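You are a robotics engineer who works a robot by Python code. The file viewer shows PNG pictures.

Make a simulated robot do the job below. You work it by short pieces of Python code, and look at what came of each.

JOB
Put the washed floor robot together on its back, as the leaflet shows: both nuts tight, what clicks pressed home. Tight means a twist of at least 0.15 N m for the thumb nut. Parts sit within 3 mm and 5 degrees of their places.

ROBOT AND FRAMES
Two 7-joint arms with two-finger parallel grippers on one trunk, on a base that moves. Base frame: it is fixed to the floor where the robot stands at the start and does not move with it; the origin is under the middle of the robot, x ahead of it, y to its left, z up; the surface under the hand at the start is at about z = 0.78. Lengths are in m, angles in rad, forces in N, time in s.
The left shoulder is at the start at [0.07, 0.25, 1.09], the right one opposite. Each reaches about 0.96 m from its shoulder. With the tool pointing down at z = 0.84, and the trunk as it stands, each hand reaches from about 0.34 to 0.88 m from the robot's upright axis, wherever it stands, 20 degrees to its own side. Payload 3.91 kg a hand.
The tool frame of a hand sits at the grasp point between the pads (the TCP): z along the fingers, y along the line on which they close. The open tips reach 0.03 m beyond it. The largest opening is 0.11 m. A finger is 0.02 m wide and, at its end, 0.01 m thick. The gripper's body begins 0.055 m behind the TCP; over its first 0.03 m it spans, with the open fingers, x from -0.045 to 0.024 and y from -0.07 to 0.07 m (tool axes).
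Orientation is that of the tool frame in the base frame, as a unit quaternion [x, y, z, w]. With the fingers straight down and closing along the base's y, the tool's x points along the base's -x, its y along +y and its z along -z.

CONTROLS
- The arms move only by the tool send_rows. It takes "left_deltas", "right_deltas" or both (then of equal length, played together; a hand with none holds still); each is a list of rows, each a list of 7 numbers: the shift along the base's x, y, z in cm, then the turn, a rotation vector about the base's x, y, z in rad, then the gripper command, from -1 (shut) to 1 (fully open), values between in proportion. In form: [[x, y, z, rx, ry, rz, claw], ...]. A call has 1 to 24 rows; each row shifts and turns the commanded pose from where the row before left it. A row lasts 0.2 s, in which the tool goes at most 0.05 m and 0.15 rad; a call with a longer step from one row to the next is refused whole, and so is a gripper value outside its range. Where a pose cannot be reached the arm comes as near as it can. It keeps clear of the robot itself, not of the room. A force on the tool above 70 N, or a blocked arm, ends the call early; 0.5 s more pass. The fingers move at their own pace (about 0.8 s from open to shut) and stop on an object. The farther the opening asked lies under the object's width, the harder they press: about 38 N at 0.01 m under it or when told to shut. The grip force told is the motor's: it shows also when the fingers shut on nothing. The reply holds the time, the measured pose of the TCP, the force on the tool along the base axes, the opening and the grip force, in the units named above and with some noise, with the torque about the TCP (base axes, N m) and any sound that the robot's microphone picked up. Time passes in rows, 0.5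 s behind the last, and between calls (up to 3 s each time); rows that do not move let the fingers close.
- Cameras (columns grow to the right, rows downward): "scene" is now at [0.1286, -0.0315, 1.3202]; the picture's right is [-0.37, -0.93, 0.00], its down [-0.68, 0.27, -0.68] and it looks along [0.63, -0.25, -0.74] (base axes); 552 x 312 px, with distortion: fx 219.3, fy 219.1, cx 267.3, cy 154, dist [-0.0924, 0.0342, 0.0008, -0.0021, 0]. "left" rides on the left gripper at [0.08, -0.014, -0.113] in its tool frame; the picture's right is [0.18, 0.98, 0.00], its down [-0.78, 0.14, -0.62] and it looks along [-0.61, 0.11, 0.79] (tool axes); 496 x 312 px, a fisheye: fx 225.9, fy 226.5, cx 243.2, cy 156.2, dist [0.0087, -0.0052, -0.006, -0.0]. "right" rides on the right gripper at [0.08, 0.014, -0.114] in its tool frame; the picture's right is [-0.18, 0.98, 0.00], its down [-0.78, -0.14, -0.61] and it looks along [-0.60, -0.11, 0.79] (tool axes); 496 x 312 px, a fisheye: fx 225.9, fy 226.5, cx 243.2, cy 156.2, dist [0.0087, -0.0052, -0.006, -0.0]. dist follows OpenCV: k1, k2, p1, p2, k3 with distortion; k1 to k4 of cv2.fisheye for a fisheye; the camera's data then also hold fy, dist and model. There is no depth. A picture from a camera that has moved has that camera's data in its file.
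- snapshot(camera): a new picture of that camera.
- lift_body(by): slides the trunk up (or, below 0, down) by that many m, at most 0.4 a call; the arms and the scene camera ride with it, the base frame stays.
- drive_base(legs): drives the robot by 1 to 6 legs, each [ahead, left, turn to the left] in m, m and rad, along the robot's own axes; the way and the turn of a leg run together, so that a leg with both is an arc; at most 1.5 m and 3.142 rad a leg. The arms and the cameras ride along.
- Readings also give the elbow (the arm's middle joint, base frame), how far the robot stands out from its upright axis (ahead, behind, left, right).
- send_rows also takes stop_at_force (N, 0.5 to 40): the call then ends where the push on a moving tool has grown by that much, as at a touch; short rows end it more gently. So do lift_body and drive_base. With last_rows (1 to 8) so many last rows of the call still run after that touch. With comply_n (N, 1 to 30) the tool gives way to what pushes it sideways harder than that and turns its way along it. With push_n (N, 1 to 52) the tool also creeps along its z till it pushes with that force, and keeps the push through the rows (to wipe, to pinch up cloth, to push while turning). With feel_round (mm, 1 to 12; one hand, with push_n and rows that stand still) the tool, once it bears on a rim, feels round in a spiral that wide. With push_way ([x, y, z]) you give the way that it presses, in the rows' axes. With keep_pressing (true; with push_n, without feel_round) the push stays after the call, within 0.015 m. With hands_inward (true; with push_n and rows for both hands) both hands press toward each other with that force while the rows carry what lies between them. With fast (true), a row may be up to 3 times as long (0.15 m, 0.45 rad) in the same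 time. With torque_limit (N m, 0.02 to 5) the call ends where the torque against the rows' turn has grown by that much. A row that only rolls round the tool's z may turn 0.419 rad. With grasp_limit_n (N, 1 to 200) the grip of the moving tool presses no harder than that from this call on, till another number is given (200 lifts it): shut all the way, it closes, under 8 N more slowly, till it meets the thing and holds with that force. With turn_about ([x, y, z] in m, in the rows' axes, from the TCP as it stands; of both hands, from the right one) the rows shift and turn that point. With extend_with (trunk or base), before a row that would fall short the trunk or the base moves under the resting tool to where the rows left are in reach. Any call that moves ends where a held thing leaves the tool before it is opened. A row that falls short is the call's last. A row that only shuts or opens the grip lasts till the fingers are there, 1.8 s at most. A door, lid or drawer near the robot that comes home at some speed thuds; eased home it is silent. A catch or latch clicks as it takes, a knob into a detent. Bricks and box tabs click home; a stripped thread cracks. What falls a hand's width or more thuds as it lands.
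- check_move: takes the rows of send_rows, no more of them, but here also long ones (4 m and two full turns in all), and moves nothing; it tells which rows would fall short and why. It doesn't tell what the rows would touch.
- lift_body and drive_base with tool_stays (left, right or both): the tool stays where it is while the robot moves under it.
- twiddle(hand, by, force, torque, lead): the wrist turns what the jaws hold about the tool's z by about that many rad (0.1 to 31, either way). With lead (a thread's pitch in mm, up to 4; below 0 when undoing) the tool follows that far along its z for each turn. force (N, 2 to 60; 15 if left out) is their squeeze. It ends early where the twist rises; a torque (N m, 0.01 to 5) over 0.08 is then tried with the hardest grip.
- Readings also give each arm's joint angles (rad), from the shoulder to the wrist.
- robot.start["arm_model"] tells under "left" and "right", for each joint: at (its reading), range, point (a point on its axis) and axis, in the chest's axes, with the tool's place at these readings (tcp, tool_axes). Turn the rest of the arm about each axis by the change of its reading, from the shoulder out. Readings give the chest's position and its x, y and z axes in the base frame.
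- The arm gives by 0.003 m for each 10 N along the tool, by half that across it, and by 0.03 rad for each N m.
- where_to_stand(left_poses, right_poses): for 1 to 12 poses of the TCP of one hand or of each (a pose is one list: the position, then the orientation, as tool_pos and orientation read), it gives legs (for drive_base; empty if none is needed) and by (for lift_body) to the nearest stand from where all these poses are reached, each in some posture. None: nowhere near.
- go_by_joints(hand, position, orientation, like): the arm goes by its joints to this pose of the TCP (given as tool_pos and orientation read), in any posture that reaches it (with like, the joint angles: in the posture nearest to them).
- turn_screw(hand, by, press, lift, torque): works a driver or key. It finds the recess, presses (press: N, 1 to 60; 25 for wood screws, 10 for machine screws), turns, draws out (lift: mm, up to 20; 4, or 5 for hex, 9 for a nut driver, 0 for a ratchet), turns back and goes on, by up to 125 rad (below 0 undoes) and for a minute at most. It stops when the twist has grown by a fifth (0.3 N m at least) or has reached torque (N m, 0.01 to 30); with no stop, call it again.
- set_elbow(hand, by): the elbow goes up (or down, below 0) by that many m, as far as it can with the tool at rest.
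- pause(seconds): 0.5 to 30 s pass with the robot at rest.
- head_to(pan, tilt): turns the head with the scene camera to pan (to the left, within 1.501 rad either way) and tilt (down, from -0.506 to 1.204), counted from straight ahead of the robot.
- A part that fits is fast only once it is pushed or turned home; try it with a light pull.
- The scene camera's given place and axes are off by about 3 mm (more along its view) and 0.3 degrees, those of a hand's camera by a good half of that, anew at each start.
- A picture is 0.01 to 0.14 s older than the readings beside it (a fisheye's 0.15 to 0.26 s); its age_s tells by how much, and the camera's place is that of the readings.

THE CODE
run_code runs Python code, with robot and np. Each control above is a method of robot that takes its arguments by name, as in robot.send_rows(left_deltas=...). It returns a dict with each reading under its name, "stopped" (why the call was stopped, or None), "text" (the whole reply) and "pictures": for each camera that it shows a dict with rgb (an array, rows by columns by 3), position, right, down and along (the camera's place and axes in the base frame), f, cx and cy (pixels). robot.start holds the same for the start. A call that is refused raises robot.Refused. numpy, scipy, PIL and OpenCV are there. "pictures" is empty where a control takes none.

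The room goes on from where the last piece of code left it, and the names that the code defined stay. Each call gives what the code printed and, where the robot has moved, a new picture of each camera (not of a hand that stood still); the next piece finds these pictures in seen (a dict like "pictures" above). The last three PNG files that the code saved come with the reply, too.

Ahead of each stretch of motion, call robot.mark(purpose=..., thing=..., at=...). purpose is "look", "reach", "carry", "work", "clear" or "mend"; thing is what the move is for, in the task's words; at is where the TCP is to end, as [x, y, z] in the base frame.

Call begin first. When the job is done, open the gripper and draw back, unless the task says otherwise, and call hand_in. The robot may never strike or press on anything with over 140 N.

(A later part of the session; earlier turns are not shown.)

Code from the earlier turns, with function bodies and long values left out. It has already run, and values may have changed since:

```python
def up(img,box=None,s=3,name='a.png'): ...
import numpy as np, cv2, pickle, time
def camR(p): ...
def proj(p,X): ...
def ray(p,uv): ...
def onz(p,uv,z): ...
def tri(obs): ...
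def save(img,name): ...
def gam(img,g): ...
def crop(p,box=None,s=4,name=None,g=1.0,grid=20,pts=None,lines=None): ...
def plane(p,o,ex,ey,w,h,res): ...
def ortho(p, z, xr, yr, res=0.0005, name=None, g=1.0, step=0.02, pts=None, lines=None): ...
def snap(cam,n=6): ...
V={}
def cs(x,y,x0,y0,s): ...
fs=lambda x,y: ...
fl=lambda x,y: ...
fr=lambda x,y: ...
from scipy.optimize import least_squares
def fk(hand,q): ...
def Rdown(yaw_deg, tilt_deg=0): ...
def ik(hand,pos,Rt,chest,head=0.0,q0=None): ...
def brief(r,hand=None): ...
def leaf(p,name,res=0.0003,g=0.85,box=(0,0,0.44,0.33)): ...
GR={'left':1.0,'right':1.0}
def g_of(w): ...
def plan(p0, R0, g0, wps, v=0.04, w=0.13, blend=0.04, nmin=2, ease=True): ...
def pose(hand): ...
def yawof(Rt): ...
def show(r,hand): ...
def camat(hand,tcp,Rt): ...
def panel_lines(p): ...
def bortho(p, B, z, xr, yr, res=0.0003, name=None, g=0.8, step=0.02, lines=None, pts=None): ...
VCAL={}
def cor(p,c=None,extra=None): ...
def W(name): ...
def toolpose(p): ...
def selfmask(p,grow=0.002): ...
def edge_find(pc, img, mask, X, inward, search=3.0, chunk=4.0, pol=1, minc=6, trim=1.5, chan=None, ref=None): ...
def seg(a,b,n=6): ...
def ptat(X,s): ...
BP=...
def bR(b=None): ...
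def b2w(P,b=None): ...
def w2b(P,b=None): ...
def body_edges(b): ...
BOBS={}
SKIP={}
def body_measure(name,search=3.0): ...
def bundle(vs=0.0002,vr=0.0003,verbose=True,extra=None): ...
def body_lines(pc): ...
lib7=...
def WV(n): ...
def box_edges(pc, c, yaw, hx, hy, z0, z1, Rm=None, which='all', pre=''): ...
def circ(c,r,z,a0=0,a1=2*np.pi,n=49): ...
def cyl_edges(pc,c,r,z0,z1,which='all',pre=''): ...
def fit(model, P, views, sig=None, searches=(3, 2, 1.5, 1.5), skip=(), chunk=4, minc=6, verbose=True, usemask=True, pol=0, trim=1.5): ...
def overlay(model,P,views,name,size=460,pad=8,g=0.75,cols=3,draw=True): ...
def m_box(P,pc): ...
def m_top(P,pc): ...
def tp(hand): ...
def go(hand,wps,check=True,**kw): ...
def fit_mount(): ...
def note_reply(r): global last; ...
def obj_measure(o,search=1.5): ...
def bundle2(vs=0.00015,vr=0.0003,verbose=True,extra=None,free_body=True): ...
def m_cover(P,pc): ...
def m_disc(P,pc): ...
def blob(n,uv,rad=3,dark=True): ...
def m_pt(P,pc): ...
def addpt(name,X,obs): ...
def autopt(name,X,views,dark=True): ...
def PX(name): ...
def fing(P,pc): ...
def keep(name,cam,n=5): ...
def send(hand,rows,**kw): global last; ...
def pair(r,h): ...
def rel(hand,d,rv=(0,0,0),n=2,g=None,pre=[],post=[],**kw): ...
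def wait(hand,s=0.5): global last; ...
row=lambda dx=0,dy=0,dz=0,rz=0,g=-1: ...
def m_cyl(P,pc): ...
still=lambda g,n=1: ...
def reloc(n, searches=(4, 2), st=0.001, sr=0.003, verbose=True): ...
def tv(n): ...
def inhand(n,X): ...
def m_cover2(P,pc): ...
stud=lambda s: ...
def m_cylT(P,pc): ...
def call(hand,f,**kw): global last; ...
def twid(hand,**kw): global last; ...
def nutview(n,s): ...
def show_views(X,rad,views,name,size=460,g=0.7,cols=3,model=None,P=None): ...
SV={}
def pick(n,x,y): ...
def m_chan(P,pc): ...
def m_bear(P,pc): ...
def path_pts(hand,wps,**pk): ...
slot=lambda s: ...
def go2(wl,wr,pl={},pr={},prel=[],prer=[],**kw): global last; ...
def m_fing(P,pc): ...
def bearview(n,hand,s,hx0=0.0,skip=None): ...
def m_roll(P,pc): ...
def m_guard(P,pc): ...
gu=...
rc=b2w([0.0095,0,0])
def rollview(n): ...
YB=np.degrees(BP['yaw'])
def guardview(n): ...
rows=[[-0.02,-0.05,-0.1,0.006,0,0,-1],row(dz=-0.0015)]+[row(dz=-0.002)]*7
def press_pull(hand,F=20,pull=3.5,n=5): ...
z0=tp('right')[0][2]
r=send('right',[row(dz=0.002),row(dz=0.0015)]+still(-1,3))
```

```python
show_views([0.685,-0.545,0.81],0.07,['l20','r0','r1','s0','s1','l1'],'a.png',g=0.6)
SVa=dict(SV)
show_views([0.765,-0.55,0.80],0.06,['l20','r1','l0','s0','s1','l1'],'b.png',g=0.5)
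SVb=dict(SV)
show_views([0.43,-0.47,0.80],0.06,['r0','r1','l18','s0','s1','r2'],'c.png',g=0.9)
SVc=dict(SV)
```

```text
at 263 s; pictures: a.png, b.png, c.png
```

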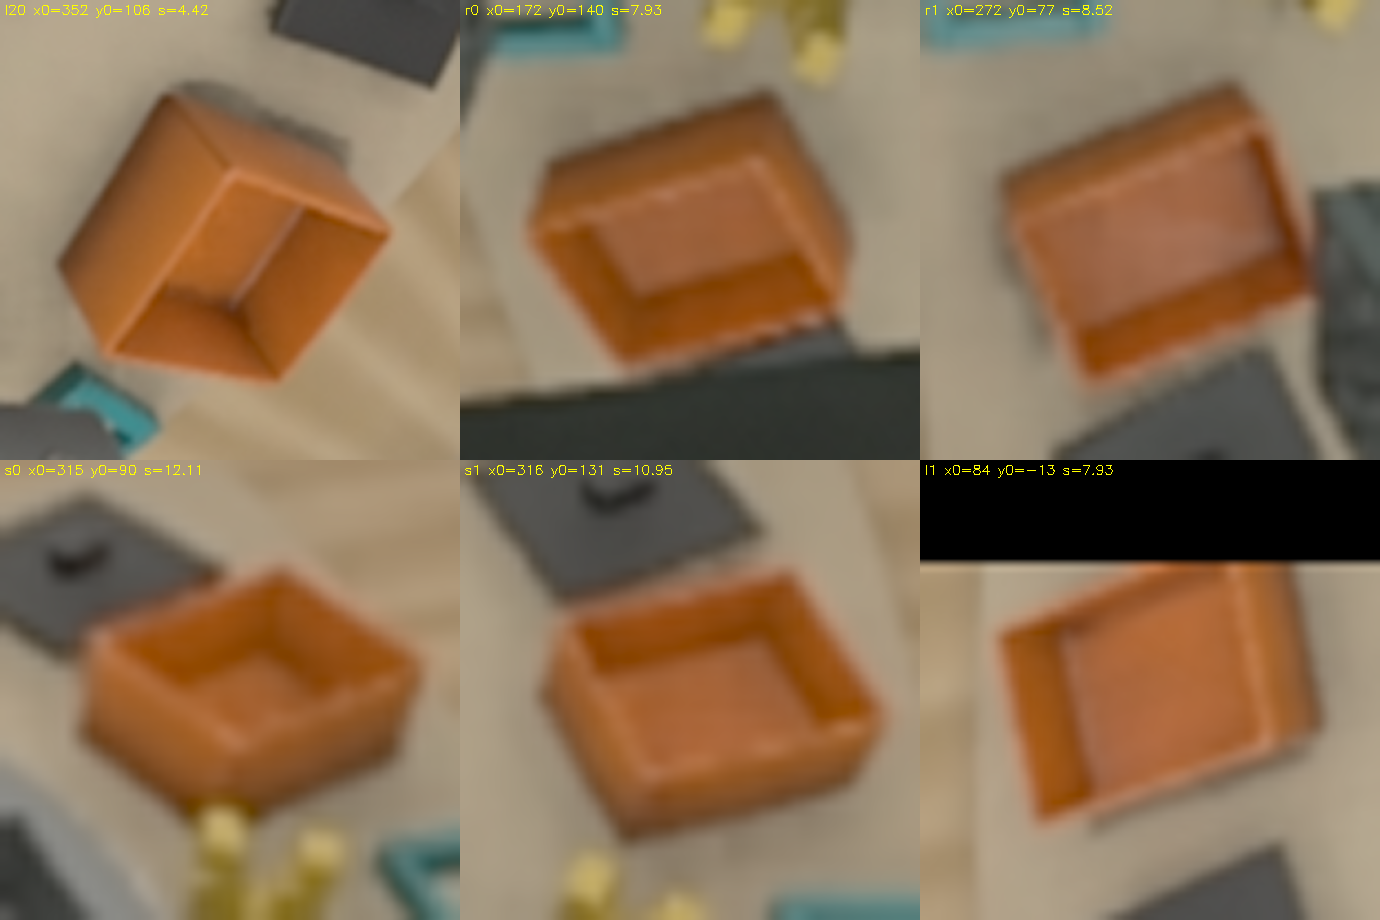

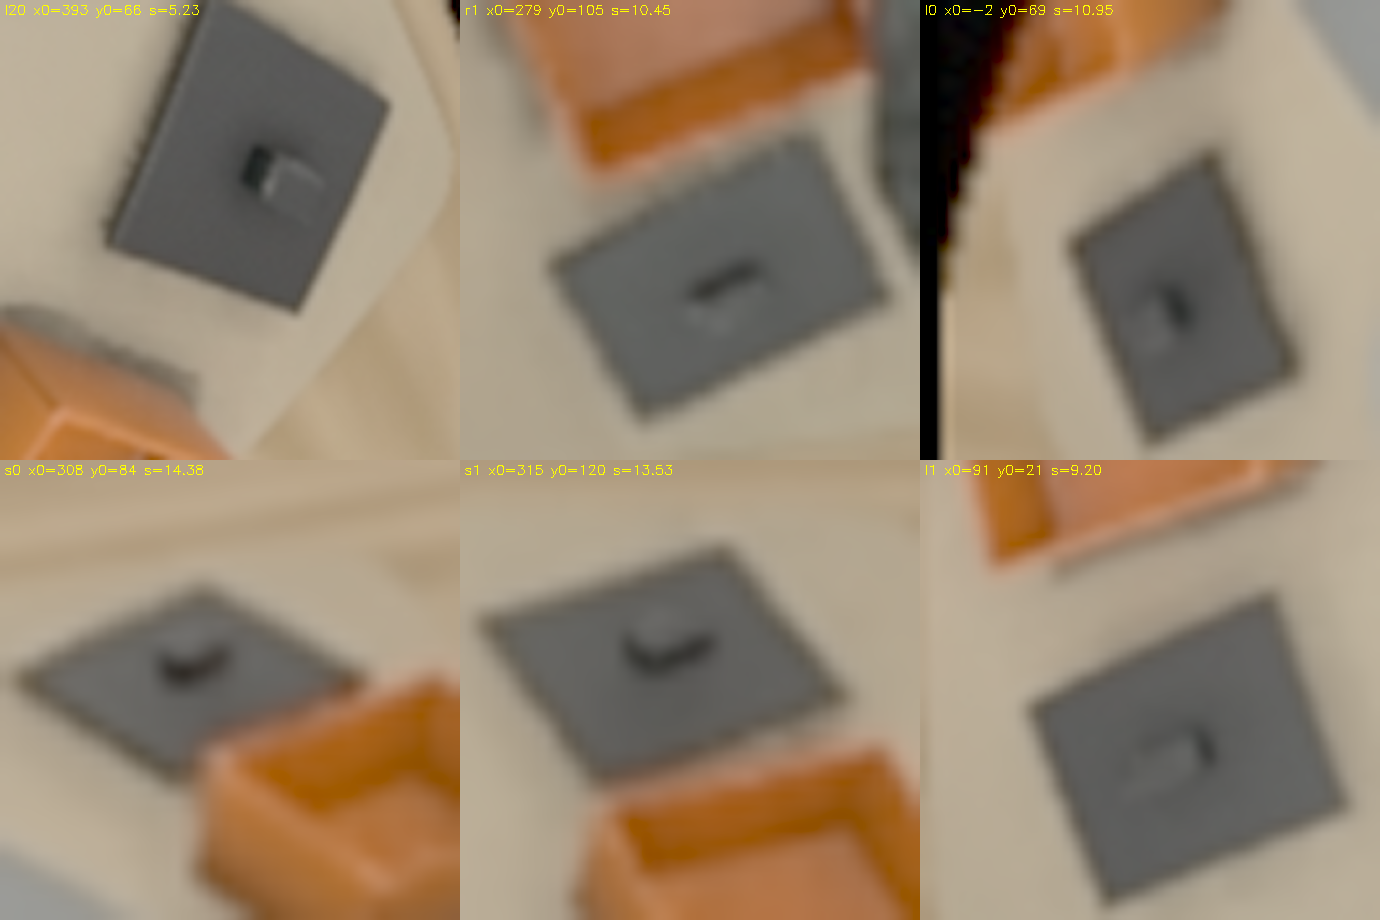

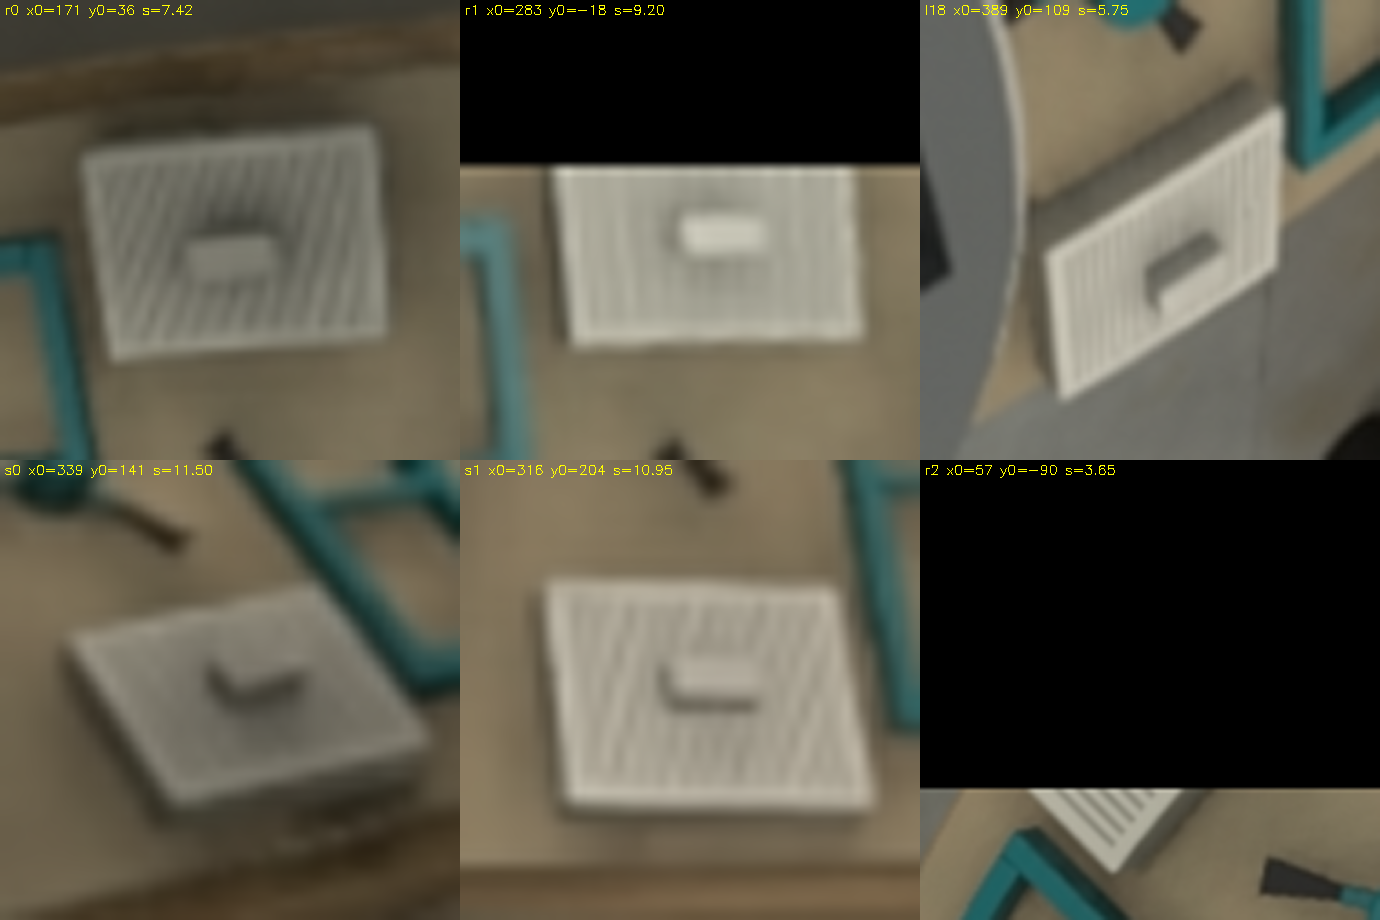

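```python
def rect_from(cs):
    cs=np.array(cs); c=cs.mean(0); e1=(cs[1]-cs[0]+cs[2]-cs[3])/2; e2=(cs[3]-cs[0]+cs[2]-cs[1])/2
    print('rect',c,np.linalg.norm(e1),np.linalg.norm(e2),np.degrees(np.arctan2(e1[1],e1[0])),np.degrees(np.arctan2(e2[1],e2[0])))
    return dict(x=c[0],y=c[1],yaw=np.arctan2(e2[1],e2[0])-np.pi/2,hx=np.linalg.norm(e1)/2,hy=np.linalg.norm(e2)/2,z0=0.7925,z1=c[2])
SV.update(SVa)
# corners: near-right, far-right, far-left, near-left
cs=[tri([pick('l20',278,381),pick('r0',526,228),pick('r1',1006,213),pick('s0',426,666),pick('s1',886,716)]),
    tri([pick('l20',392,232),pick('r0',622,373),pick('r1',1090,387),pick('s0',283,564),pick('s1',791,566),pick('l1',1039,826)]),
    tri([pick('l20',233,170),pick('r1',1316,293),pick('s0',85,634),pick('s1',560,616),pick('l1',1274,750)]),
    tri([pick('l20',104,354),pick('r0',760,156),pick('r1',1262,118),pick('s0',237,751),pick('s1',643,785)])]
binP=rect_from([c[0] for c in cs]); print([np.abs(c[1]).max() for c in cs])
binP=fit(m_box,binP,['l20','r0','r1','s0','s1','l1'],dict(x=.002,y=.002,yaw=.03,hx=.002,hy=.002,z0=.002,z1=.002),verbose=1,searches=(1.5,1.5,1.2))
SV.update(SVb)
cs=[tri([pick('l20',299,314),pick('r1',545,262),pick('l0',1066,243),pick('s1',851,697),pick('l1',1027,709)]),
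    tri([pick('l20',391,101),pick('r1',643,424),pick('l0',1148,448),pick('s1',725,542),pick('l1',1104,909)]),
    tri([pick('r1',893,297),pick('l0',1300,378),pick('s1',476,620),pick('l1',1350,805)]),
    tri([pick('l20',107,243),pick('r1',806,130),pick('l0',1216,150),pick('s1',597,790),pick('l1',1275,590)])]
lidP=rect_from([c[0] for c in cs]); print([np.abs(c[1]).max() for c in cs])
lidP=fit(m_top,lidP,['l20','r1','l0','s1','l1'],dict(x=.002,y=.002,yaw=.03,hx=.002,hy=.002,z1=.002),verbose=1,searches=(1.5,1.5,1.2))
SV.update(SVc)
cs=[tri([pick('r0',80,153),pick('l18',1278,268),pick('s0',430,745),pick('s1',876,808)]),
    tri([pick('r0',112,363),pick('r1',572,348),pick('l18',1283,105),pick('s0',320,585),pick('s1',835,590),pick('r2',1114,874)]),
    tri([pick('r0',388,337),pick('r1',866,339),pick('l18',1045,253),pick('s0',65,637),pick('s1',545,578)]),
    tri([pick('r0',373,125),pick('l18',1062,401),pick('s0',175,808),pick('s1',565,804)])]
filP=rect_from([c[0] for c in cs]); print([np.abs(c[1]).max() for c in cs])
filP=fit(m_top,filP,['r0','r1','l18','s1','r2','r6'],dict(x=.002,y=.002,yaw=.03,hx=.002,hy=.002,z1=.002),verbose=1,searches=(1.5,1.5,1.2),pol=-1)
def m_pock(P,pc):
    E={}; d=P['d']
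    def add(k,a,b,n): E[k]=(b2w(seg(a,b)),bR().apply(n))
    add('far',[BP['bx0']+.015,-BP['bhy'],-d],[BP['bx1']-.025,-BP['bhy'],-d],[0,1,0]); add('near',[BP['bx0'],-0.035,-d],[BP['bx0'],0.03,-d],[1,0,0]); return E
pk=fit(m_pock,dict(d=0.023),['l31','l32','l33','r8'],dict(d=.005),verbose=2,searches=(4,2))
```

```text
rect [ 0.6814 -0.544   0.831 ] 0.06628166369402301 0.08453535018474023 10.585663615555406 99.68540965405572
[np.float64(1.02), np.float64(0.46), np.float64(1.35), np.float64(1.18)]
{'x': '681.4±0.1', 'y': '-545.2±0.2', 'yaw': '9.55±0.15', 'hx': '33.3±0.1', 'hy': '43.5±0.2', 'z0': '793.1±0.2', 'z1': '830.5±0.2'}
rect [ 0.7834 -0.5439  0.7989] 0.06523998181549215 0.08544887784787164 17.454410582166343 106.24537438697378
[np.float64(0.88), np.float64(0.79), np.float64(0.59), np.float64(0.87)]
{'x': '783.2±0.1', 'y': '-543.7±0.3', 'yaw': '16.01±0.23', 'hx': '34.4±0.1', 'hy': '44.4±0.2', 'z1': '798.1±0.4'}
rect [ 0.4289 -0.4689  0.8084] 0.060794966849051786 0.07982626691141079 -8.017748695469239 82.15040490794604
[np.float64(0.38), np.float64(0.93), np.float64(0.47), np.float64(0.41)]
{'x': '429.1±0.1', 'y': '-468.7±0.1', 'yaw': '-8.12±0.19', 'hx': '30.5±0.1', 'hy': '39.8±0.1', 'z1': '808.4±0.1'}
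  l31 {'far': 0.2, 'near': -0.1}
  l32 {'far': 0.2, 'near': -0.1}
  l33 {'far': 0.2, 'near': -0.2}
  r8 {'near': 0.1}
{'d': '29.7±0.1'}
at 263 s; pictures: none, as the robot has not moved
```

```python
robot.mark(purpose='clear',thing='roller guard',at=(rc+[0,0,0.06]).tolist())
o=g_of(0.0608)
send('right',[row(0.0003,-0.0003,-0.0015),row(g=o),row(dz=0.008,g=o),row(dz=0.016,g=o)])
bg=np.array([binP['x'],binP['y'],binP['z1']+0.0238]); by=np.degrees(binP['yaw'])-90; o=g_of(0.084)
robot.mark(purpose='reach',thing='dust bin',at=bg.tolist())
go('right',[([0.612,-0.30,0.93],None,g_of(0.07)),([0.676,-0.525,0.915],Rdown(by),o),(bg+[0,0,0.025],Rdown(by),o)],blend=0.03)
wait('right'); keep('r10','right')
b10=fit(m_box,binP,['r10'],dict(x=.003,y=.003,yaw=.03,z1=.002,z0=.002),verbose=2,searches=(3,2,1.5))
t,Rt=tv('r10'); print(t,yawof(Rt),Rt.apply([0,0,1]))
overlay(m_box,b10,['r10'],'a.png',size=900,pad=20,g=0.6)
```

```text
t 264.7 right pos [0.5988, -0.2599, 0.9136] yaw -96.0 z [-0.007 -0.001] F [0.9, 0.6, -0.2] T [0.0, 0.0, -0.02] w 0.0608 gf 0.0 stopped None ["right joints allow a turn about the tool's z of: [3.142, -2.967]"]
t 267.7 right pos [0.6809, -0.5446, 0.8804] yaw -80.8 z [ 0.003 -0.003] F [0.1, -0.7, 0.0] T [0.02, -0.02, -0.01] w 0.0836 gf 0.0 stopped None ["right joints allow a turn about the tool's z of: [3.84, -1.92]"]
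   rows 10 at [ 0.6796 -0.5447  0.8813] err mm [-1.8  0.5  2. ]
t 268.2 right pos [0.681, -0.5446, 0.8804] yaw -80.8 z [ 0.003 -0.003] F [-0.1, 0.7, -0.1] T [-0.03, -0.01, 0.01] w 0.0836 gf 0.1 stopped None []
  r10 {'t0': -1.0, 't1': 0.1, 't2': -0.2, 'b2': 0.1, 't3': 0.0, 'v3': 0.0}
{'x': '680.3±0.1', 'y': '-546.2±0.1', 'yaw': '10.43±0.10', 'z1': '829.8±0.2', 'z0': '779.7±0.7'}
[ 0.6795 -0.5446  0.8812] -80.72419850528537 [ 0.0035 -0.0006 -1.    ]
at 268 s; pictures: scene, right, a.png
```

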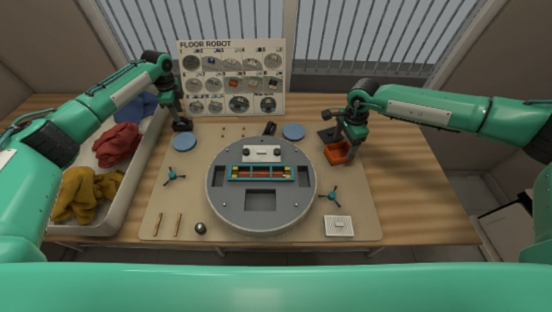

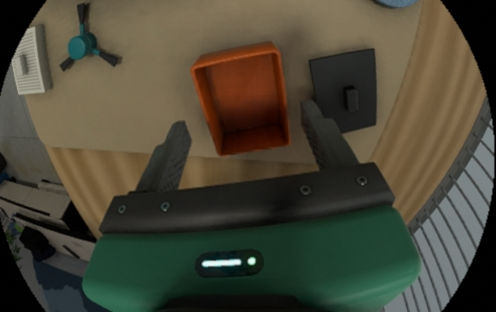

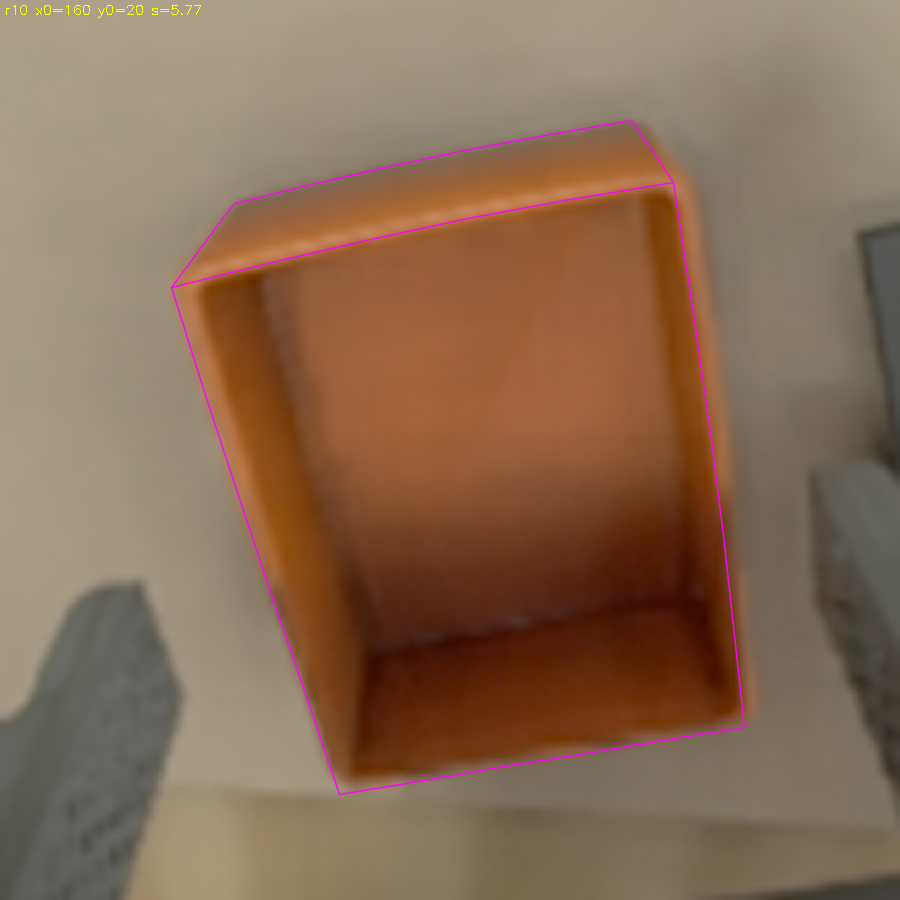

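```python
src=lib7[lib7.index('def fit('):lib7.index('def m_box')]
src=src.replace("for k,(X,iw) in model(P,pcs[n]).items():","for k,(X,iw,*opt) in model(P,pcs[n]).items():").replace("chunk=chunk,pol=pol,minc=minc,trim=trim)","chunk=chunk,pol=opt[0] if opt else pol,chan=opt[1] if opt else None,minc=minc,trim=trim)")
src=src.replace("Ls=[proj(pc,X) for X,iw in model(P,pc).values()]","Ls=[proj(pc,e[0]) for e in model(P,pc).values()]")
exec(src); open('lib7b.py','w').write(src)
ORG=(1,-1,0)
def m_bin(P,pc):
    c=(P['x'],P['y']); E={}
    I=box_edges(pc,c,P['yaw'],P['hx']-P['t'],P['hy']-P['t'],P['z1']-0.01,P['z1'],which='top',pre='i')
    E.update({k:(X,iw,1,(0.3,0.7,0)) for k,(X,iw) in I.items()})
    O=box_edges(pc,c,P['yaw'],P['hx'],P['hy'],P['z1']-P['h'],P['z1'])
    for i in range(4):
        if 'b%d'%i in O: E['b%d'%i]=(*O['b%d'%i],-1,ORG)
        elif 't%d'%i in O: E['t%d'%i]=(*O['t%d'%i],-1,ORG)
    return E
b10=fit(m_bin,dict(binP,x=0.6815,y=-0.5445,t=0.0025,h=0.0375),['r10'],dict(x=.003,y=.003,yaw=.03,z1=.001,hx=.001,hy=.001,t=.001),verbose=2,searches=(3,2,1.5),skip=['b2'])
overlay(m_bin,b10,['r10'],'a.png',size=900,pad=20,g=0.6)
```

```text
r10 {'it0': 1.0, 'it1': 0.0, 'it2': 0.0, 'it3': -0.2, 't0': -0.1, 't1': -0.0, 't3': 0.1}
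{'x': '681.3±0.0', 'y': '-544.1±0.5', 'yaw': '10.50±0.08', 'z1': '830.8±0.9', 'hx': '34.2±0.2', 'hy': '44.2±0.3', 't': '2.5±0.1'}
at 268 s; pictures: a.png
```

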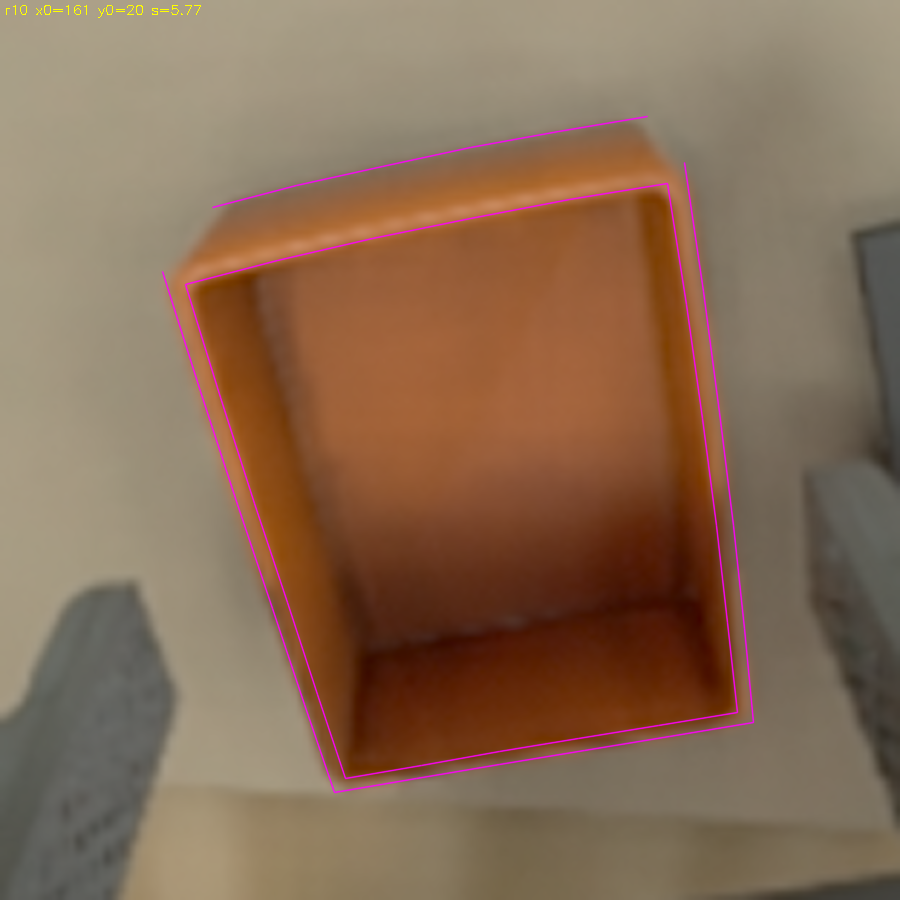

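```python
d=np.array([b10['x'],b10['y']-0.0003,0.8315+0.0233])-t; o=g_of(0.078)
rel('right',d,rv=(0,0.003,np.radians(10.5-90-yawof(Rt))),n=3,g=o,post=still(o)+still(-1))
t=tp('right')[0]; pc_=b2w([(BP['bx0']+BP['bx1'])/2,0,0]); hov=pc_+[0,0,0.061+0.005]
wps=[(t+[0,0,0.065],None,-1),([0.645,-0.49,0.95],Rdown(-84),-1),(hov+[0.008,-0.016,0.027],Rdown(YB-90),-1),(hov,Rdown(YB-90),-1)]
print(path_pts('right',wps,blend=0.025,v=0.035))
robot.mark(purpose='carry',thing='dust bin',at=(pc_+[0,0,0.031]).tolist())
go('right',wps,blend=0.025,v=0.035)
wait('right')
keep('r11','right'); pc=WV('r11'); crop(V['r11'],(60,0,440,200),3.6,'a.png',g=0.7,lines=body_lines(pc));
```

```text
t 270.1 right pos [0.6844, -0.5459, 0.8533] yaw -79.7 z [-0.003 -0.003] F [0.2, 0.3, 0.2] T [-0.02, -0.01, 0.03] w 0.0667 gf 37.8 stopped None ["right joints allow a turn about the tool's z of: [4.014, -1.92]"]
[[ 0.6845 -0.5447  0.8688]
 [ 0.6842 -0.5443  0.9009]
 [ 0.6732 -0.5291  0.9274]
 [ 0.6553 -0.5043  0.9417]
 [ 0.6377 -0.4767  0.9494]
 [ 0.6212 -0.4473  0.9495]
 [ 0.6048 -0.4178  0.9492]
 [ 0.5884 -0.3883  0.9489]
 [ 0.572  -0.3588  0.9486]
 [ 0.5556 -0.3293  0.9483]
 [ 0.5392 -0.2998  0.948 ]
 [ 0.5232 -0.2707  0.9438]
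 [ 0.5149 -0.2549  0.9291]
 [ 0.5124 -0.2499  0.9206]]
t 273.9 right pos [0.5124, -0.2527, 0.9206] yaw -95.4 z [0.001 0.001] F [0.7, 0.6, 0.1] T [0.02, 0.0, 0.01] w 0.0667 gf 37.8 stopped None ["right joints allow a turn about the tool's z of: [2.967, -3.142]"]
   rows 14 at [ 0.5126 -0.2506  0.9229] err mm [ 0.2 -0.6  2.3]
t 274.4 right pos [0.5125, -0.2528, 0.9206] yaw -95.4 z [0.001 0.001] F [-0.1, -0.1, -0.4] T [0.0, -0.03, -0.03] w 0.0667 gf 38.2 stopped None []
at 274 s; pictures: scene, right, a.png
```

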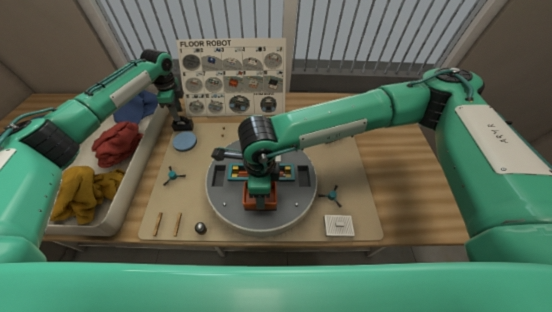

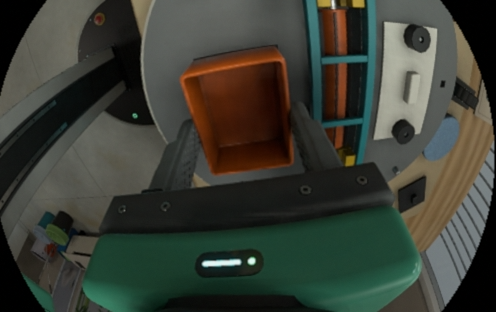

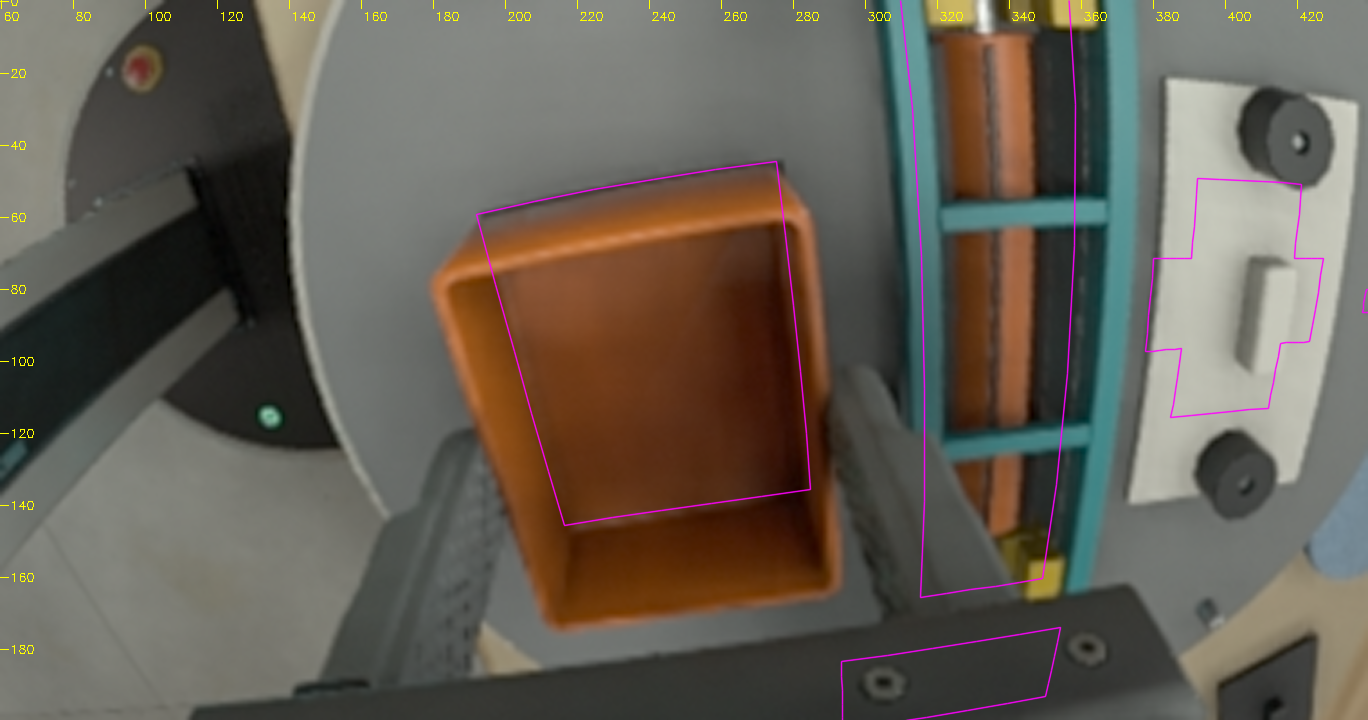

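```python
def m_rim(P,pc):
    X,iw=circ((P['x'],P['y']),P['r'],0.0,n=181); return {'rim':(b2w(X),bR().apply(iw),1,None)}
rim=fit(m_rim,dict(x=0.0,y=0.0,r=0.166),['l7','l12','l16','l18','l20','l22','l26','l27','l31','r3','r4','r8','r9'],dict(x=.005,y=.003,r=.005),verbose=2,searches=(4,2,1.5),chunk=10)
def m_covB(P,pc):
    X=b2w([P['x'],P['y'],P['z']]); E=box_edges(pc,X[:2],BP['yaw']+P['yaw'],P['hx'],P['hy'],X[2]-0.004,X[2],which='top',pre='cov'); return {k:(a,b,-1,None) for k,(a,b) in E.items()}
covB=fit(m_covB,dict(x=0.086,y=0,z=0.004,yaw=0,hx=0.034,hy=0.061),['l20','l22','l26','l31','l32','l33','r3','r4','r8','r9'],dict(x=.002,y=.002,z=.002,yaw=.01,hx=.001,hy=.001),verbose=2,searches=(2,1.5),chunk=6)
def m_gB(P,pc):
    X=b2w([P['x'],P['y'],P['z']]); E=m_guard(dict(P,x=X[0],y=X[1],z1=X[2],yaw=BP['yaw']+P['yaw']),pc)
    TE=(-1,0.5,0.5)
    return {'g'+k:(a,b,0,None) for k,(a,b) in E.items() if not k.startswith('ob')}
gB=dict(gu,x=0.0094,y=0,z=0.0117,yaw=0.0)
gB=fit(m_gB,gB,['r9'],dict(x=.001,y=.001,hx=.001,ix=.001,b0=.001,b1=.001),verbose=2,searches=(1.5,1.2))
REFS=[(m_rim,rim),(m_covB,covB),(m_gB,gB)]
def reloc2(n,skip=(),searches=(4,2,1.5),st=0.001,sr=0.002,refs=None,show=None):
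    VCAL[n]=np.zeros(6); E=body_edges(BP); SKIP[n]=list(skip); m=selfmask(V[n])
    for se in searches:
        ob=body_measure(n,se); L=[(o[0][:3],ptat(E[o[0]][0],o[1]),o[2],o[3]) for o in ob]; pc=WV(n)
        for md,P in (refs or REFS):
            for k,(X,iw,pol,chn) in md(P,pc).items():
                if any(k.startswith(s) for s in skip): continue
                for s,uv,nr,c,co,ci in edge_find(pc,V[n]['rgb'],m,X,iw,search=se,chunk=6,pol=pol,chan=chn,minc=10): L.append((k[:3],ptat(X,s),uv,nr))
        ks=np.array([l[0] for l in L]); X,uv,nr=[np.array([l[i] for l in L]) for i in (1,2,3)]
        def f(x):
            r=((proj(cor(V[n],extra=x),X)-uv)*nr).sum(1)/0.25
            return np.r_[np.sign(r)*np.sqrt(np.log1p(r**2)),x/np.r_[[st]*3,[sr]*3]]
        s=least_squares(f,VCAL[n],x_scale=1e-3); VCAL[n]=s.x
    M=camR(V[n]); r=((proj(WV(n),X)-uv)*nr).sum(1); BOBS[n]=[]
    print(n,len(L),'mad %.2f'%np.median(np.abs(r)),'shift',np.round(M@s.x[:3]*1e3,2),'turn',np.round(M@s.x[3:]*1e3,2),{str(k):(int((ks==k).sum()),round(float(np.median(np.abs(r[ks==k]))),2)) for k in np.unique(ks)})
    return uv
uv=reloc2('r11',skip=['bay','roll','bin0','bin1','bin3','whR'])
t,Rt=tv('r11'); X=t+Rt.apply([0,0,0.023])
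b11=fit(m_bin,dict(b10,x=X[0],y=X[1],z1=X[2],yaw=np.radians(yawof(Rt)+90),hx=0.0338,hy=0.0437),['r11'],dict(x=.002,y=.002,yaw=.02,z1=.002,hx=.0001,hy=.0003,t=.0005),verbose=2,searches=(3,2,1.5),skip=['b2'])
X=np.array([b11['x'],b11['y'],b11['z1']]); print(t,Rt.apply([0,0,1]),yawof(Rt),'body',np.round(w2b(X)*1e3,1),np.round(w2b(pc_)*1e3,1),'inhand',np.round(inhand('r11',X)*1e3,1),'dyaw',YB-np.degrees(b11['yaw']))
pc=WV('r11'); crop(V['r11'],(120,0,440,200),4.3,'a.png',g=0.7,lines=[proj(pc,e[0]) for e in m_bin(b11,pc).values()],pts=uv);
```

```text
l7 {'rim': 0.2}
  l12 {'rim': -0.0}
  l16 {'rim': -0.0}
  l18 {'rim': -0.0}
  l20 {'rim': 0.5}
  l22 {'rim': -0.1}
  l26 {'rim': 0.0}
  l27 {'rim': -0.0}
  l31 {'rim': -0.0}
  r3 {'rim': -0.3}
  r4 {'rim': 0.0}
  r8 {'rim': -0.4}
  r9 {'rim': -0.2}
{'x': '1.5±0.0', 'y': '0.0±0.0', 'r': '165.5±0.0'}
  l20 {'covt0': 0.6, 'covt1': 0.6, 'covt2': 0.3, 'covt3': 0.2}
  l22 {'covt1': -0.4, 'covt2': 0.1, 'covt3': 0.2}
  l26 {'covt1': 0.2, 'covt2': -0.1}
  l31 {'covt1': 0.1, 'covt2': 0.1, 'covt3': -0.1}
  l32 {'covt1': 0.0, 'covt2': -0.0, 'covt3': -0.0}
  l33 {'covt1': 0.0, 'covt2': 0.1, 'covt3': 0.0}
  r3 {'covt0': -0.2, 'covt1': -0.3, 'covt3': -0.0}
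  r4 {'covt0': -0.1, 'covt1': -0.2, 'covt3': 0.0}
  r8 {'covt0': 0.4, 'covt1': -0.1, 'covt2': -0.3, 'covt3': -0.2}
  r9 {'covt1': -0.1, 'covt2': -0.2, 'covt3': 0.0}
{'x': '85.5±0.0', 'y': '0.4±0.0', 'z': '3.6±0.1', 'yaw': '-0.04±0.03', 'hx': '34.0±0.0', 'hy': '60.9±0.0'}
  r9 {'got1': 0.1, 'got3': 0.0, 'gat1': -0.6, 'gat2': -0.1, 'gat3': -0.1, 'gbt0': -0.1, 'gbt1': -0.5, 'gbt2': 0.0, 'gbt3': -0.4, 'gct0': 0.0, 'gct1': -0.0, 'gct3': 0.1}
{'x': '9.4±0.0', 'y': '-0.1±0.0', 'hx': '28.5±0.0', 'ix': '21.3±0.0', 'b0': '27.2±0.1', 'b1': '32.8±0.1'}
r11 171 mad 0.10 shift [-1.63 -0.78 -1.66] turn [ 1.37 -0.3   2.19] {'bin': (16, 0.1), 'cas': (4, 0.07), 'cov': (48, 0.09), 'gat': (4, 0.1), 'gbt': (25, 0.12), 'gct': (22, 0.12), 'got': (23, 0.36), 'rim': (29, 0.05)}
  r11 {'it0': 0.1, 'it1': 0.1, 'it2': -0.0, 'it3': -0.1, 't0': -0.1, 't1': -0.0, 't3': 0.2}
{'x': '511.8±0.1', 'y': '-248.9±0.2', 'yaw': '-5.56±0.07', 'z1': '900.1±0.4', 'hx': '33.8±0.1', 'hy': '43.6±0.1', 't': '2.4±0.1'}
[ 0.5113 -0.2513  0.9211] [ 0.0012  0.0034 -1.    ] -95.31968069391266 body [-78.1   1.   45.4] [-77.4   0.   -0. ] inhand [ 2.4  0.3 21.1] dyaw -0.4458757853646613
at 274 s; pictures: a.png
```

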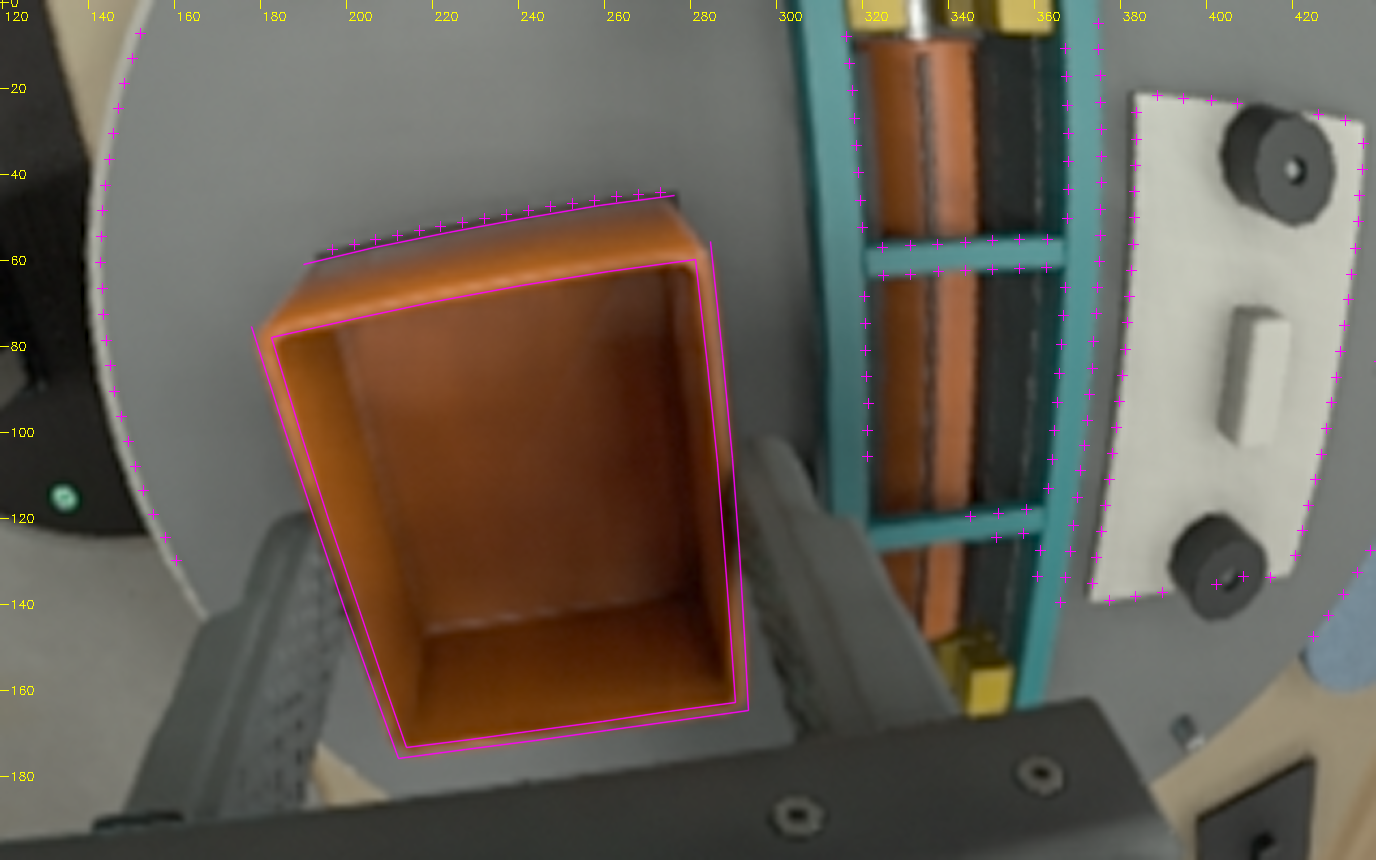

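```python
dd=bR().apply([0.0007,-0.0009,0])
rows=[[dd[0]*100,dd[1]*100,-0.2,-0.002,0,-0.0078,-1],row(dz=-0.002)]+[row(dz=-0.002)]*3+[row(dz=-0.004)]*5+[row(dz=-0.003)]*4
r=send('right',rows,stop_at_force=5)
print(w2b(tp('right')[0]))
```

```text
t 277.6 right pos [0.5107, -0.2514, 0.886] yaw -96.0 z [-0.001  0.001] F [0.6, -0.1, 0.3] T [-0.03, -0.03, -0.01] w 0.0667 gf 38.7 stopped stopped in row 14 (right hand): the force on the tool changed by as much as was asked; the commanded pose now lies on the row's line, as far along as the tool got ["right joints allow a turn about the tool's z of: [2.967, -3.142]", "stopped in row 14 (right hand): the force on the tool changed by as much as was asked; the commanded pose now lies on the row's line, as far along as the tool got"]
[-0.0757 -0.0014  0.0315]
at 278 s; pictures: scene, right
```

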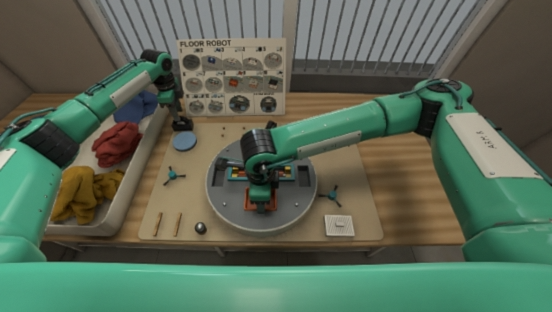

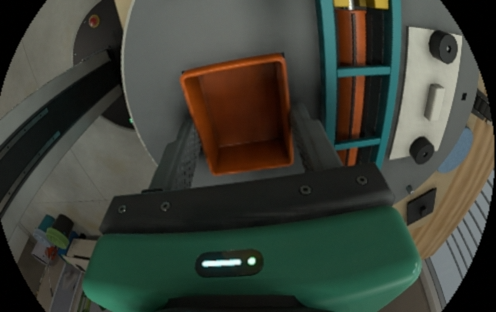

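```python
robot.mark(purpose='work',thing='dust bin',at=(pc_+[0,0,0.03]).tolist())
r=send('right',[row()]*5,push_n=18)
def binview(n):
    keep(n,'right'); reloc2(n,skip=['bay','roll','bin','whR']); t,Rt=tv(n); X=b2w([-0.0774,0,0.008])
    a=fit(m_bin,dict(b11,x=X[0],y=X[1],z1=X[2],yaw=BP['yaw']),[n],dict(x=.002,y=.002,yaw=.02,z1=.002),verbose=2,searches=(3,2,1.5),skip=['b2'])
    X=np.array([a['x'],a['y'],a['z1']]); print('tcp body',np.round(w2b(t)*1e3,1),'bin',np.round(w2b(X)*1e3,1),'inhand',np.round(inhand(n,X)*1e3,1)); return a
b12=binview('r12')
```

```text
t 278.8 right pos [0.5107, -0.2513, 0.8858] yaw -96.0 z [-0.001  0.001] F [0.0, -1.6, 17.4] T [-0.12, 0.12, -0.01] w 0.0667 gf 37.7 stopped None ["right joints allow a turn about the tool's z of: [2.967, -3.142]"]
r12 170 mad 0.10 shift [-2.26 -0.25 -0.58] turn [-0.65 -0.01 -1.31] {'cas': (4, 0.05), 'cov': (39, 0.03), 'gat': (3, 0.05), 'gbt': (26, 0.08), 'gct': (28, 0.13), 'got': (41, 0.36), 'rim': (29, 0.06)}
  r12 {'it0': 0.0, 'it1': 0.2, 'it2': 0.1, 'it3': -0.2, 't0': 0.1, 't1': -0.2, 't3': 0.0}
{'x': '512.0±0.0', 'y': '-249.3±0.1', 'yaw': '-6.15±0.07', 'z1': '864.4±0.1'}
tcp body [-78.   -1.8  30.7] bin [-77.8   0.6   9.8] inhand [ 2.4  0.2 20.9]
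at 279 s; pictures: scene
```

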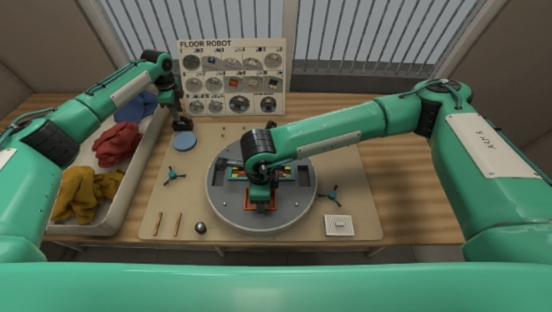

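```python
robot.mark(purpose='clear',thing='dust bin',at=(pc_+[0,0,0.045]).tolist())
o=g_of(0.074)
send('right',[row(dz=0.004),row(dz=0.004),row(g=o),row(dz=0.005,g=o),row(dz=0.008,g=o)])
wait('right')
b13=binview('r13')
def m_in(P,pc):
    c=(P['x'],P['y']); I=box_edges(pc,c,P['yaw'],P['hx']-P['t'],P['hy']-P['t'],P['zf']-0.01,P['zf'],which='top',pre='f'); return I
for n,b in [('r13',b13),('r12',b12)]:
    a=fit(m_in,dict(b,zf=b['z1']-0.035),[n],dict(zf=0.005),verbose=2,searches=(3,2),skip=['ft2','ft1','ft3'],minc=3); print('floor below rim',(b['z1']-a['zf'])*1e3)
pc=WV('r13'); crop(V['r13'],(150,20,350,200),5,'a.png',g=0.6);
```

```text
t 280.3 right pos [0.5119, -0.2523, 0.9004] yaw -96.0 z [ 0.008 -0.003] F [0.5, -0.1, -0.1] T [0.02, 0.01, -0.03] w 0.0738 gf 0.0 stopped None ["right joints allow a turn about the tool's z of: [2.967, -3.142]"]
t 280.8 right pos [0.5121, -0.2524, 0.9004] yaw -96.0 z [ 0.008 -0.003] F [0.1, 1.0, -0.4] T [0.0, -0.01, 0.0] w 0.0738 gf 0.0 stopped None []
r13 168 mad 0.10 shift [-1.59 -0.37 -0.9 ] turn [0.56 0.58 1.36] {'cas': (4, 0.06), 'cov': (44, 0.04), 'gat': (2, 0.05), 'gbt': (24, 0.1), 'gct': (26, 0.11), 'got': (40, 0.38), 'rim': (28, 0.06)}
  r13 {'it0': 0.1, 'it1': -0.2, 'it2': 0.1, 'it3': -0.3, 't0': 0.1, 't1': 0.0, 't3': 0.1}
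{'x': '512.0±0.0', 'y': '-249.3±0.1', 'yaw': '-6.01±0.07', 'z1': '864.1±0.1'}
tcp body [-78.9  -2.4  45.8] bin [-77.9   0.6   9.5] inhand [ 3.   0.6 36.4]
  r13 {'ft0': 0.0}
{'zf': '827.1±0.2'}
floor below rim 36.986683051173145
  r12 {'ft0': -0.0}
{'zf': '827.8±0.2'}
floor below rim 36.56292065476596
at 281 s; pictures: scene, right, a.png
```

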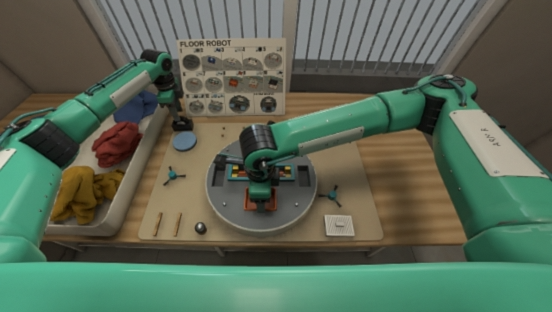

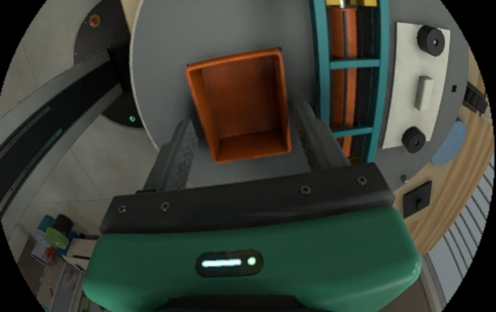

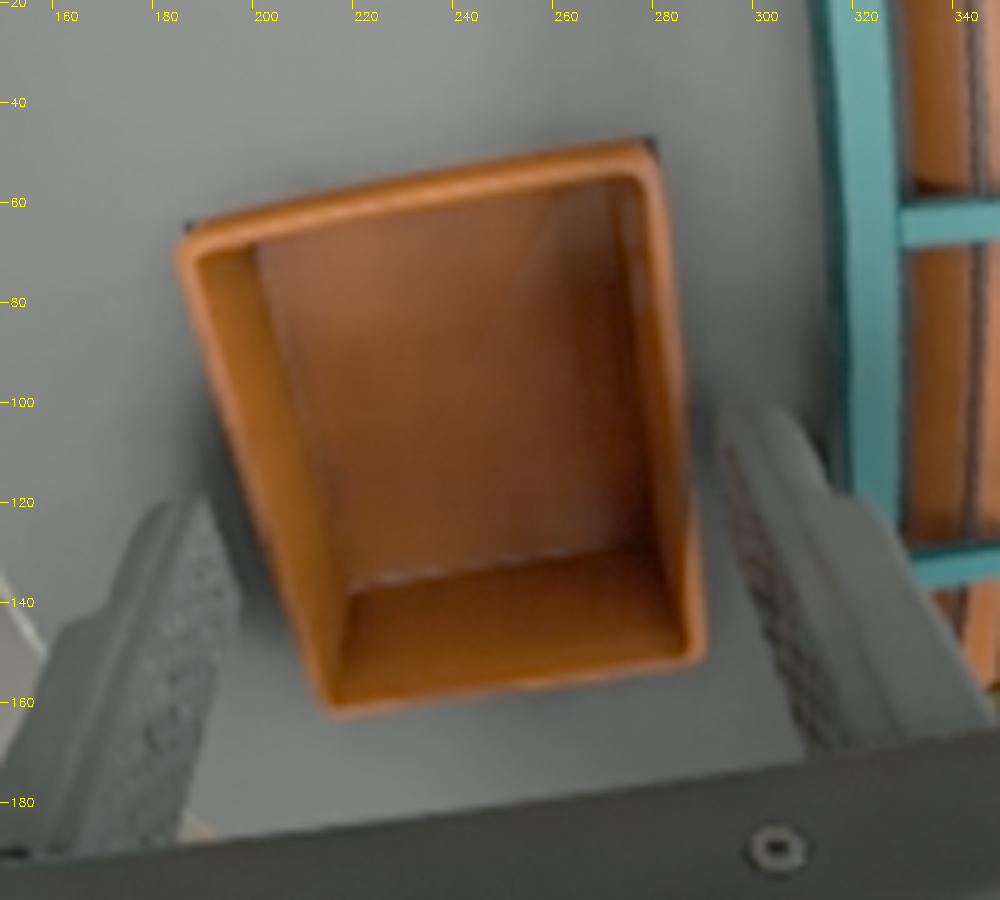

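```python
fh=fit(m_box,dict(x=filP['x'],y=filP['y'],yaw=filP['yaw'],hx=0.005,hy=0.012,z0=filP['z1'],z1=filP['z1']+0.011),['l18','r0','s1','r10'],dict(hx=.001,hy=.002,z1=.003),verbose=1,searches=(2,1.5),minc=4,trim=0.8,chunk=3)
fg=np.array([filP['x'],filP['y'],filP['z1']+0.032]); fy=np.degrees(filP['yaw'])-90; o=g_of(0.03)
robot.mark(purpose='reach',thing='filter',at=fg.tolist())
go('right',[([0.505,-0.27,0.925],None,g_of(0.06)),([0.437,-0.45,0.91],Rdown(fy),o),(fg+[0,0,0.024],Rdown(fy),o)],blend=0.03)
wait('right'); keep('r14','right')
def m_topL(P,pc): return {k:(a,b,-1,None) for k,(a,b) in m_top(P,pc).items()}
f14=fit(m_topL,filP,['r14'],dict(x=.003,y=.003,yaw=.03,z1=.001,hx=.0005,hy=.0005),verbose=2,searches=(3,2,1.5))
t,Rt=tv('r14'); print(t,yawof(Rt),Rt.apply([0,0,1]))
overlay(m_box,dict(f14,z0=f14['z1']-0.0155),['r14'],'a.png',size=900,pad=20,g=0.9)
```

```text
{'hx': '5.3±0.2', 'hy': '11.6±0.3', 'z1': '818.3±0.2'}
t 283.6 right pos [0.4273, -0.4694, 0.863] yaw -98.3 z [-0.003  0.   ] F [-1.0, 0.0, -0.6] T [0.01, 0.01, -0.01] w 0.0306 gf 0.1 stopped None ["right joints allow a turn about the tool's z of: [3.142, -3.142]"]
   rows 9 at [ 0.429  -0.4686  0.8647] err mm [-0.2  0.1  0.3]
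t 284.1 right pos [0.4273, -0.4694, 0.8629] yaw -98.3 z [-0.003  0.   ] F [-0.4, -1.4, 0.3] T [0.03, 0.0, 0.02] w 0.0306 gf 0.0 stopped None []
  r14 {'t0': 0.0, 't1': -0.0, 't2': 0.0, 't3': -0.0}
{'x': '430.5±0.1', 'y': '-468.5±0.4', 'yaw': '-8.06±0.16', 'z1': '808.3±0.9', 'hx': '30.0±0.2', 'hy': '40.1±0.2'}
[ 0.4289 -0.4686  0.8646] -98.20108939704964 [-0.0054  0.0007 -1.    ]
at 284 s; pictures: scene, right, a.png
```

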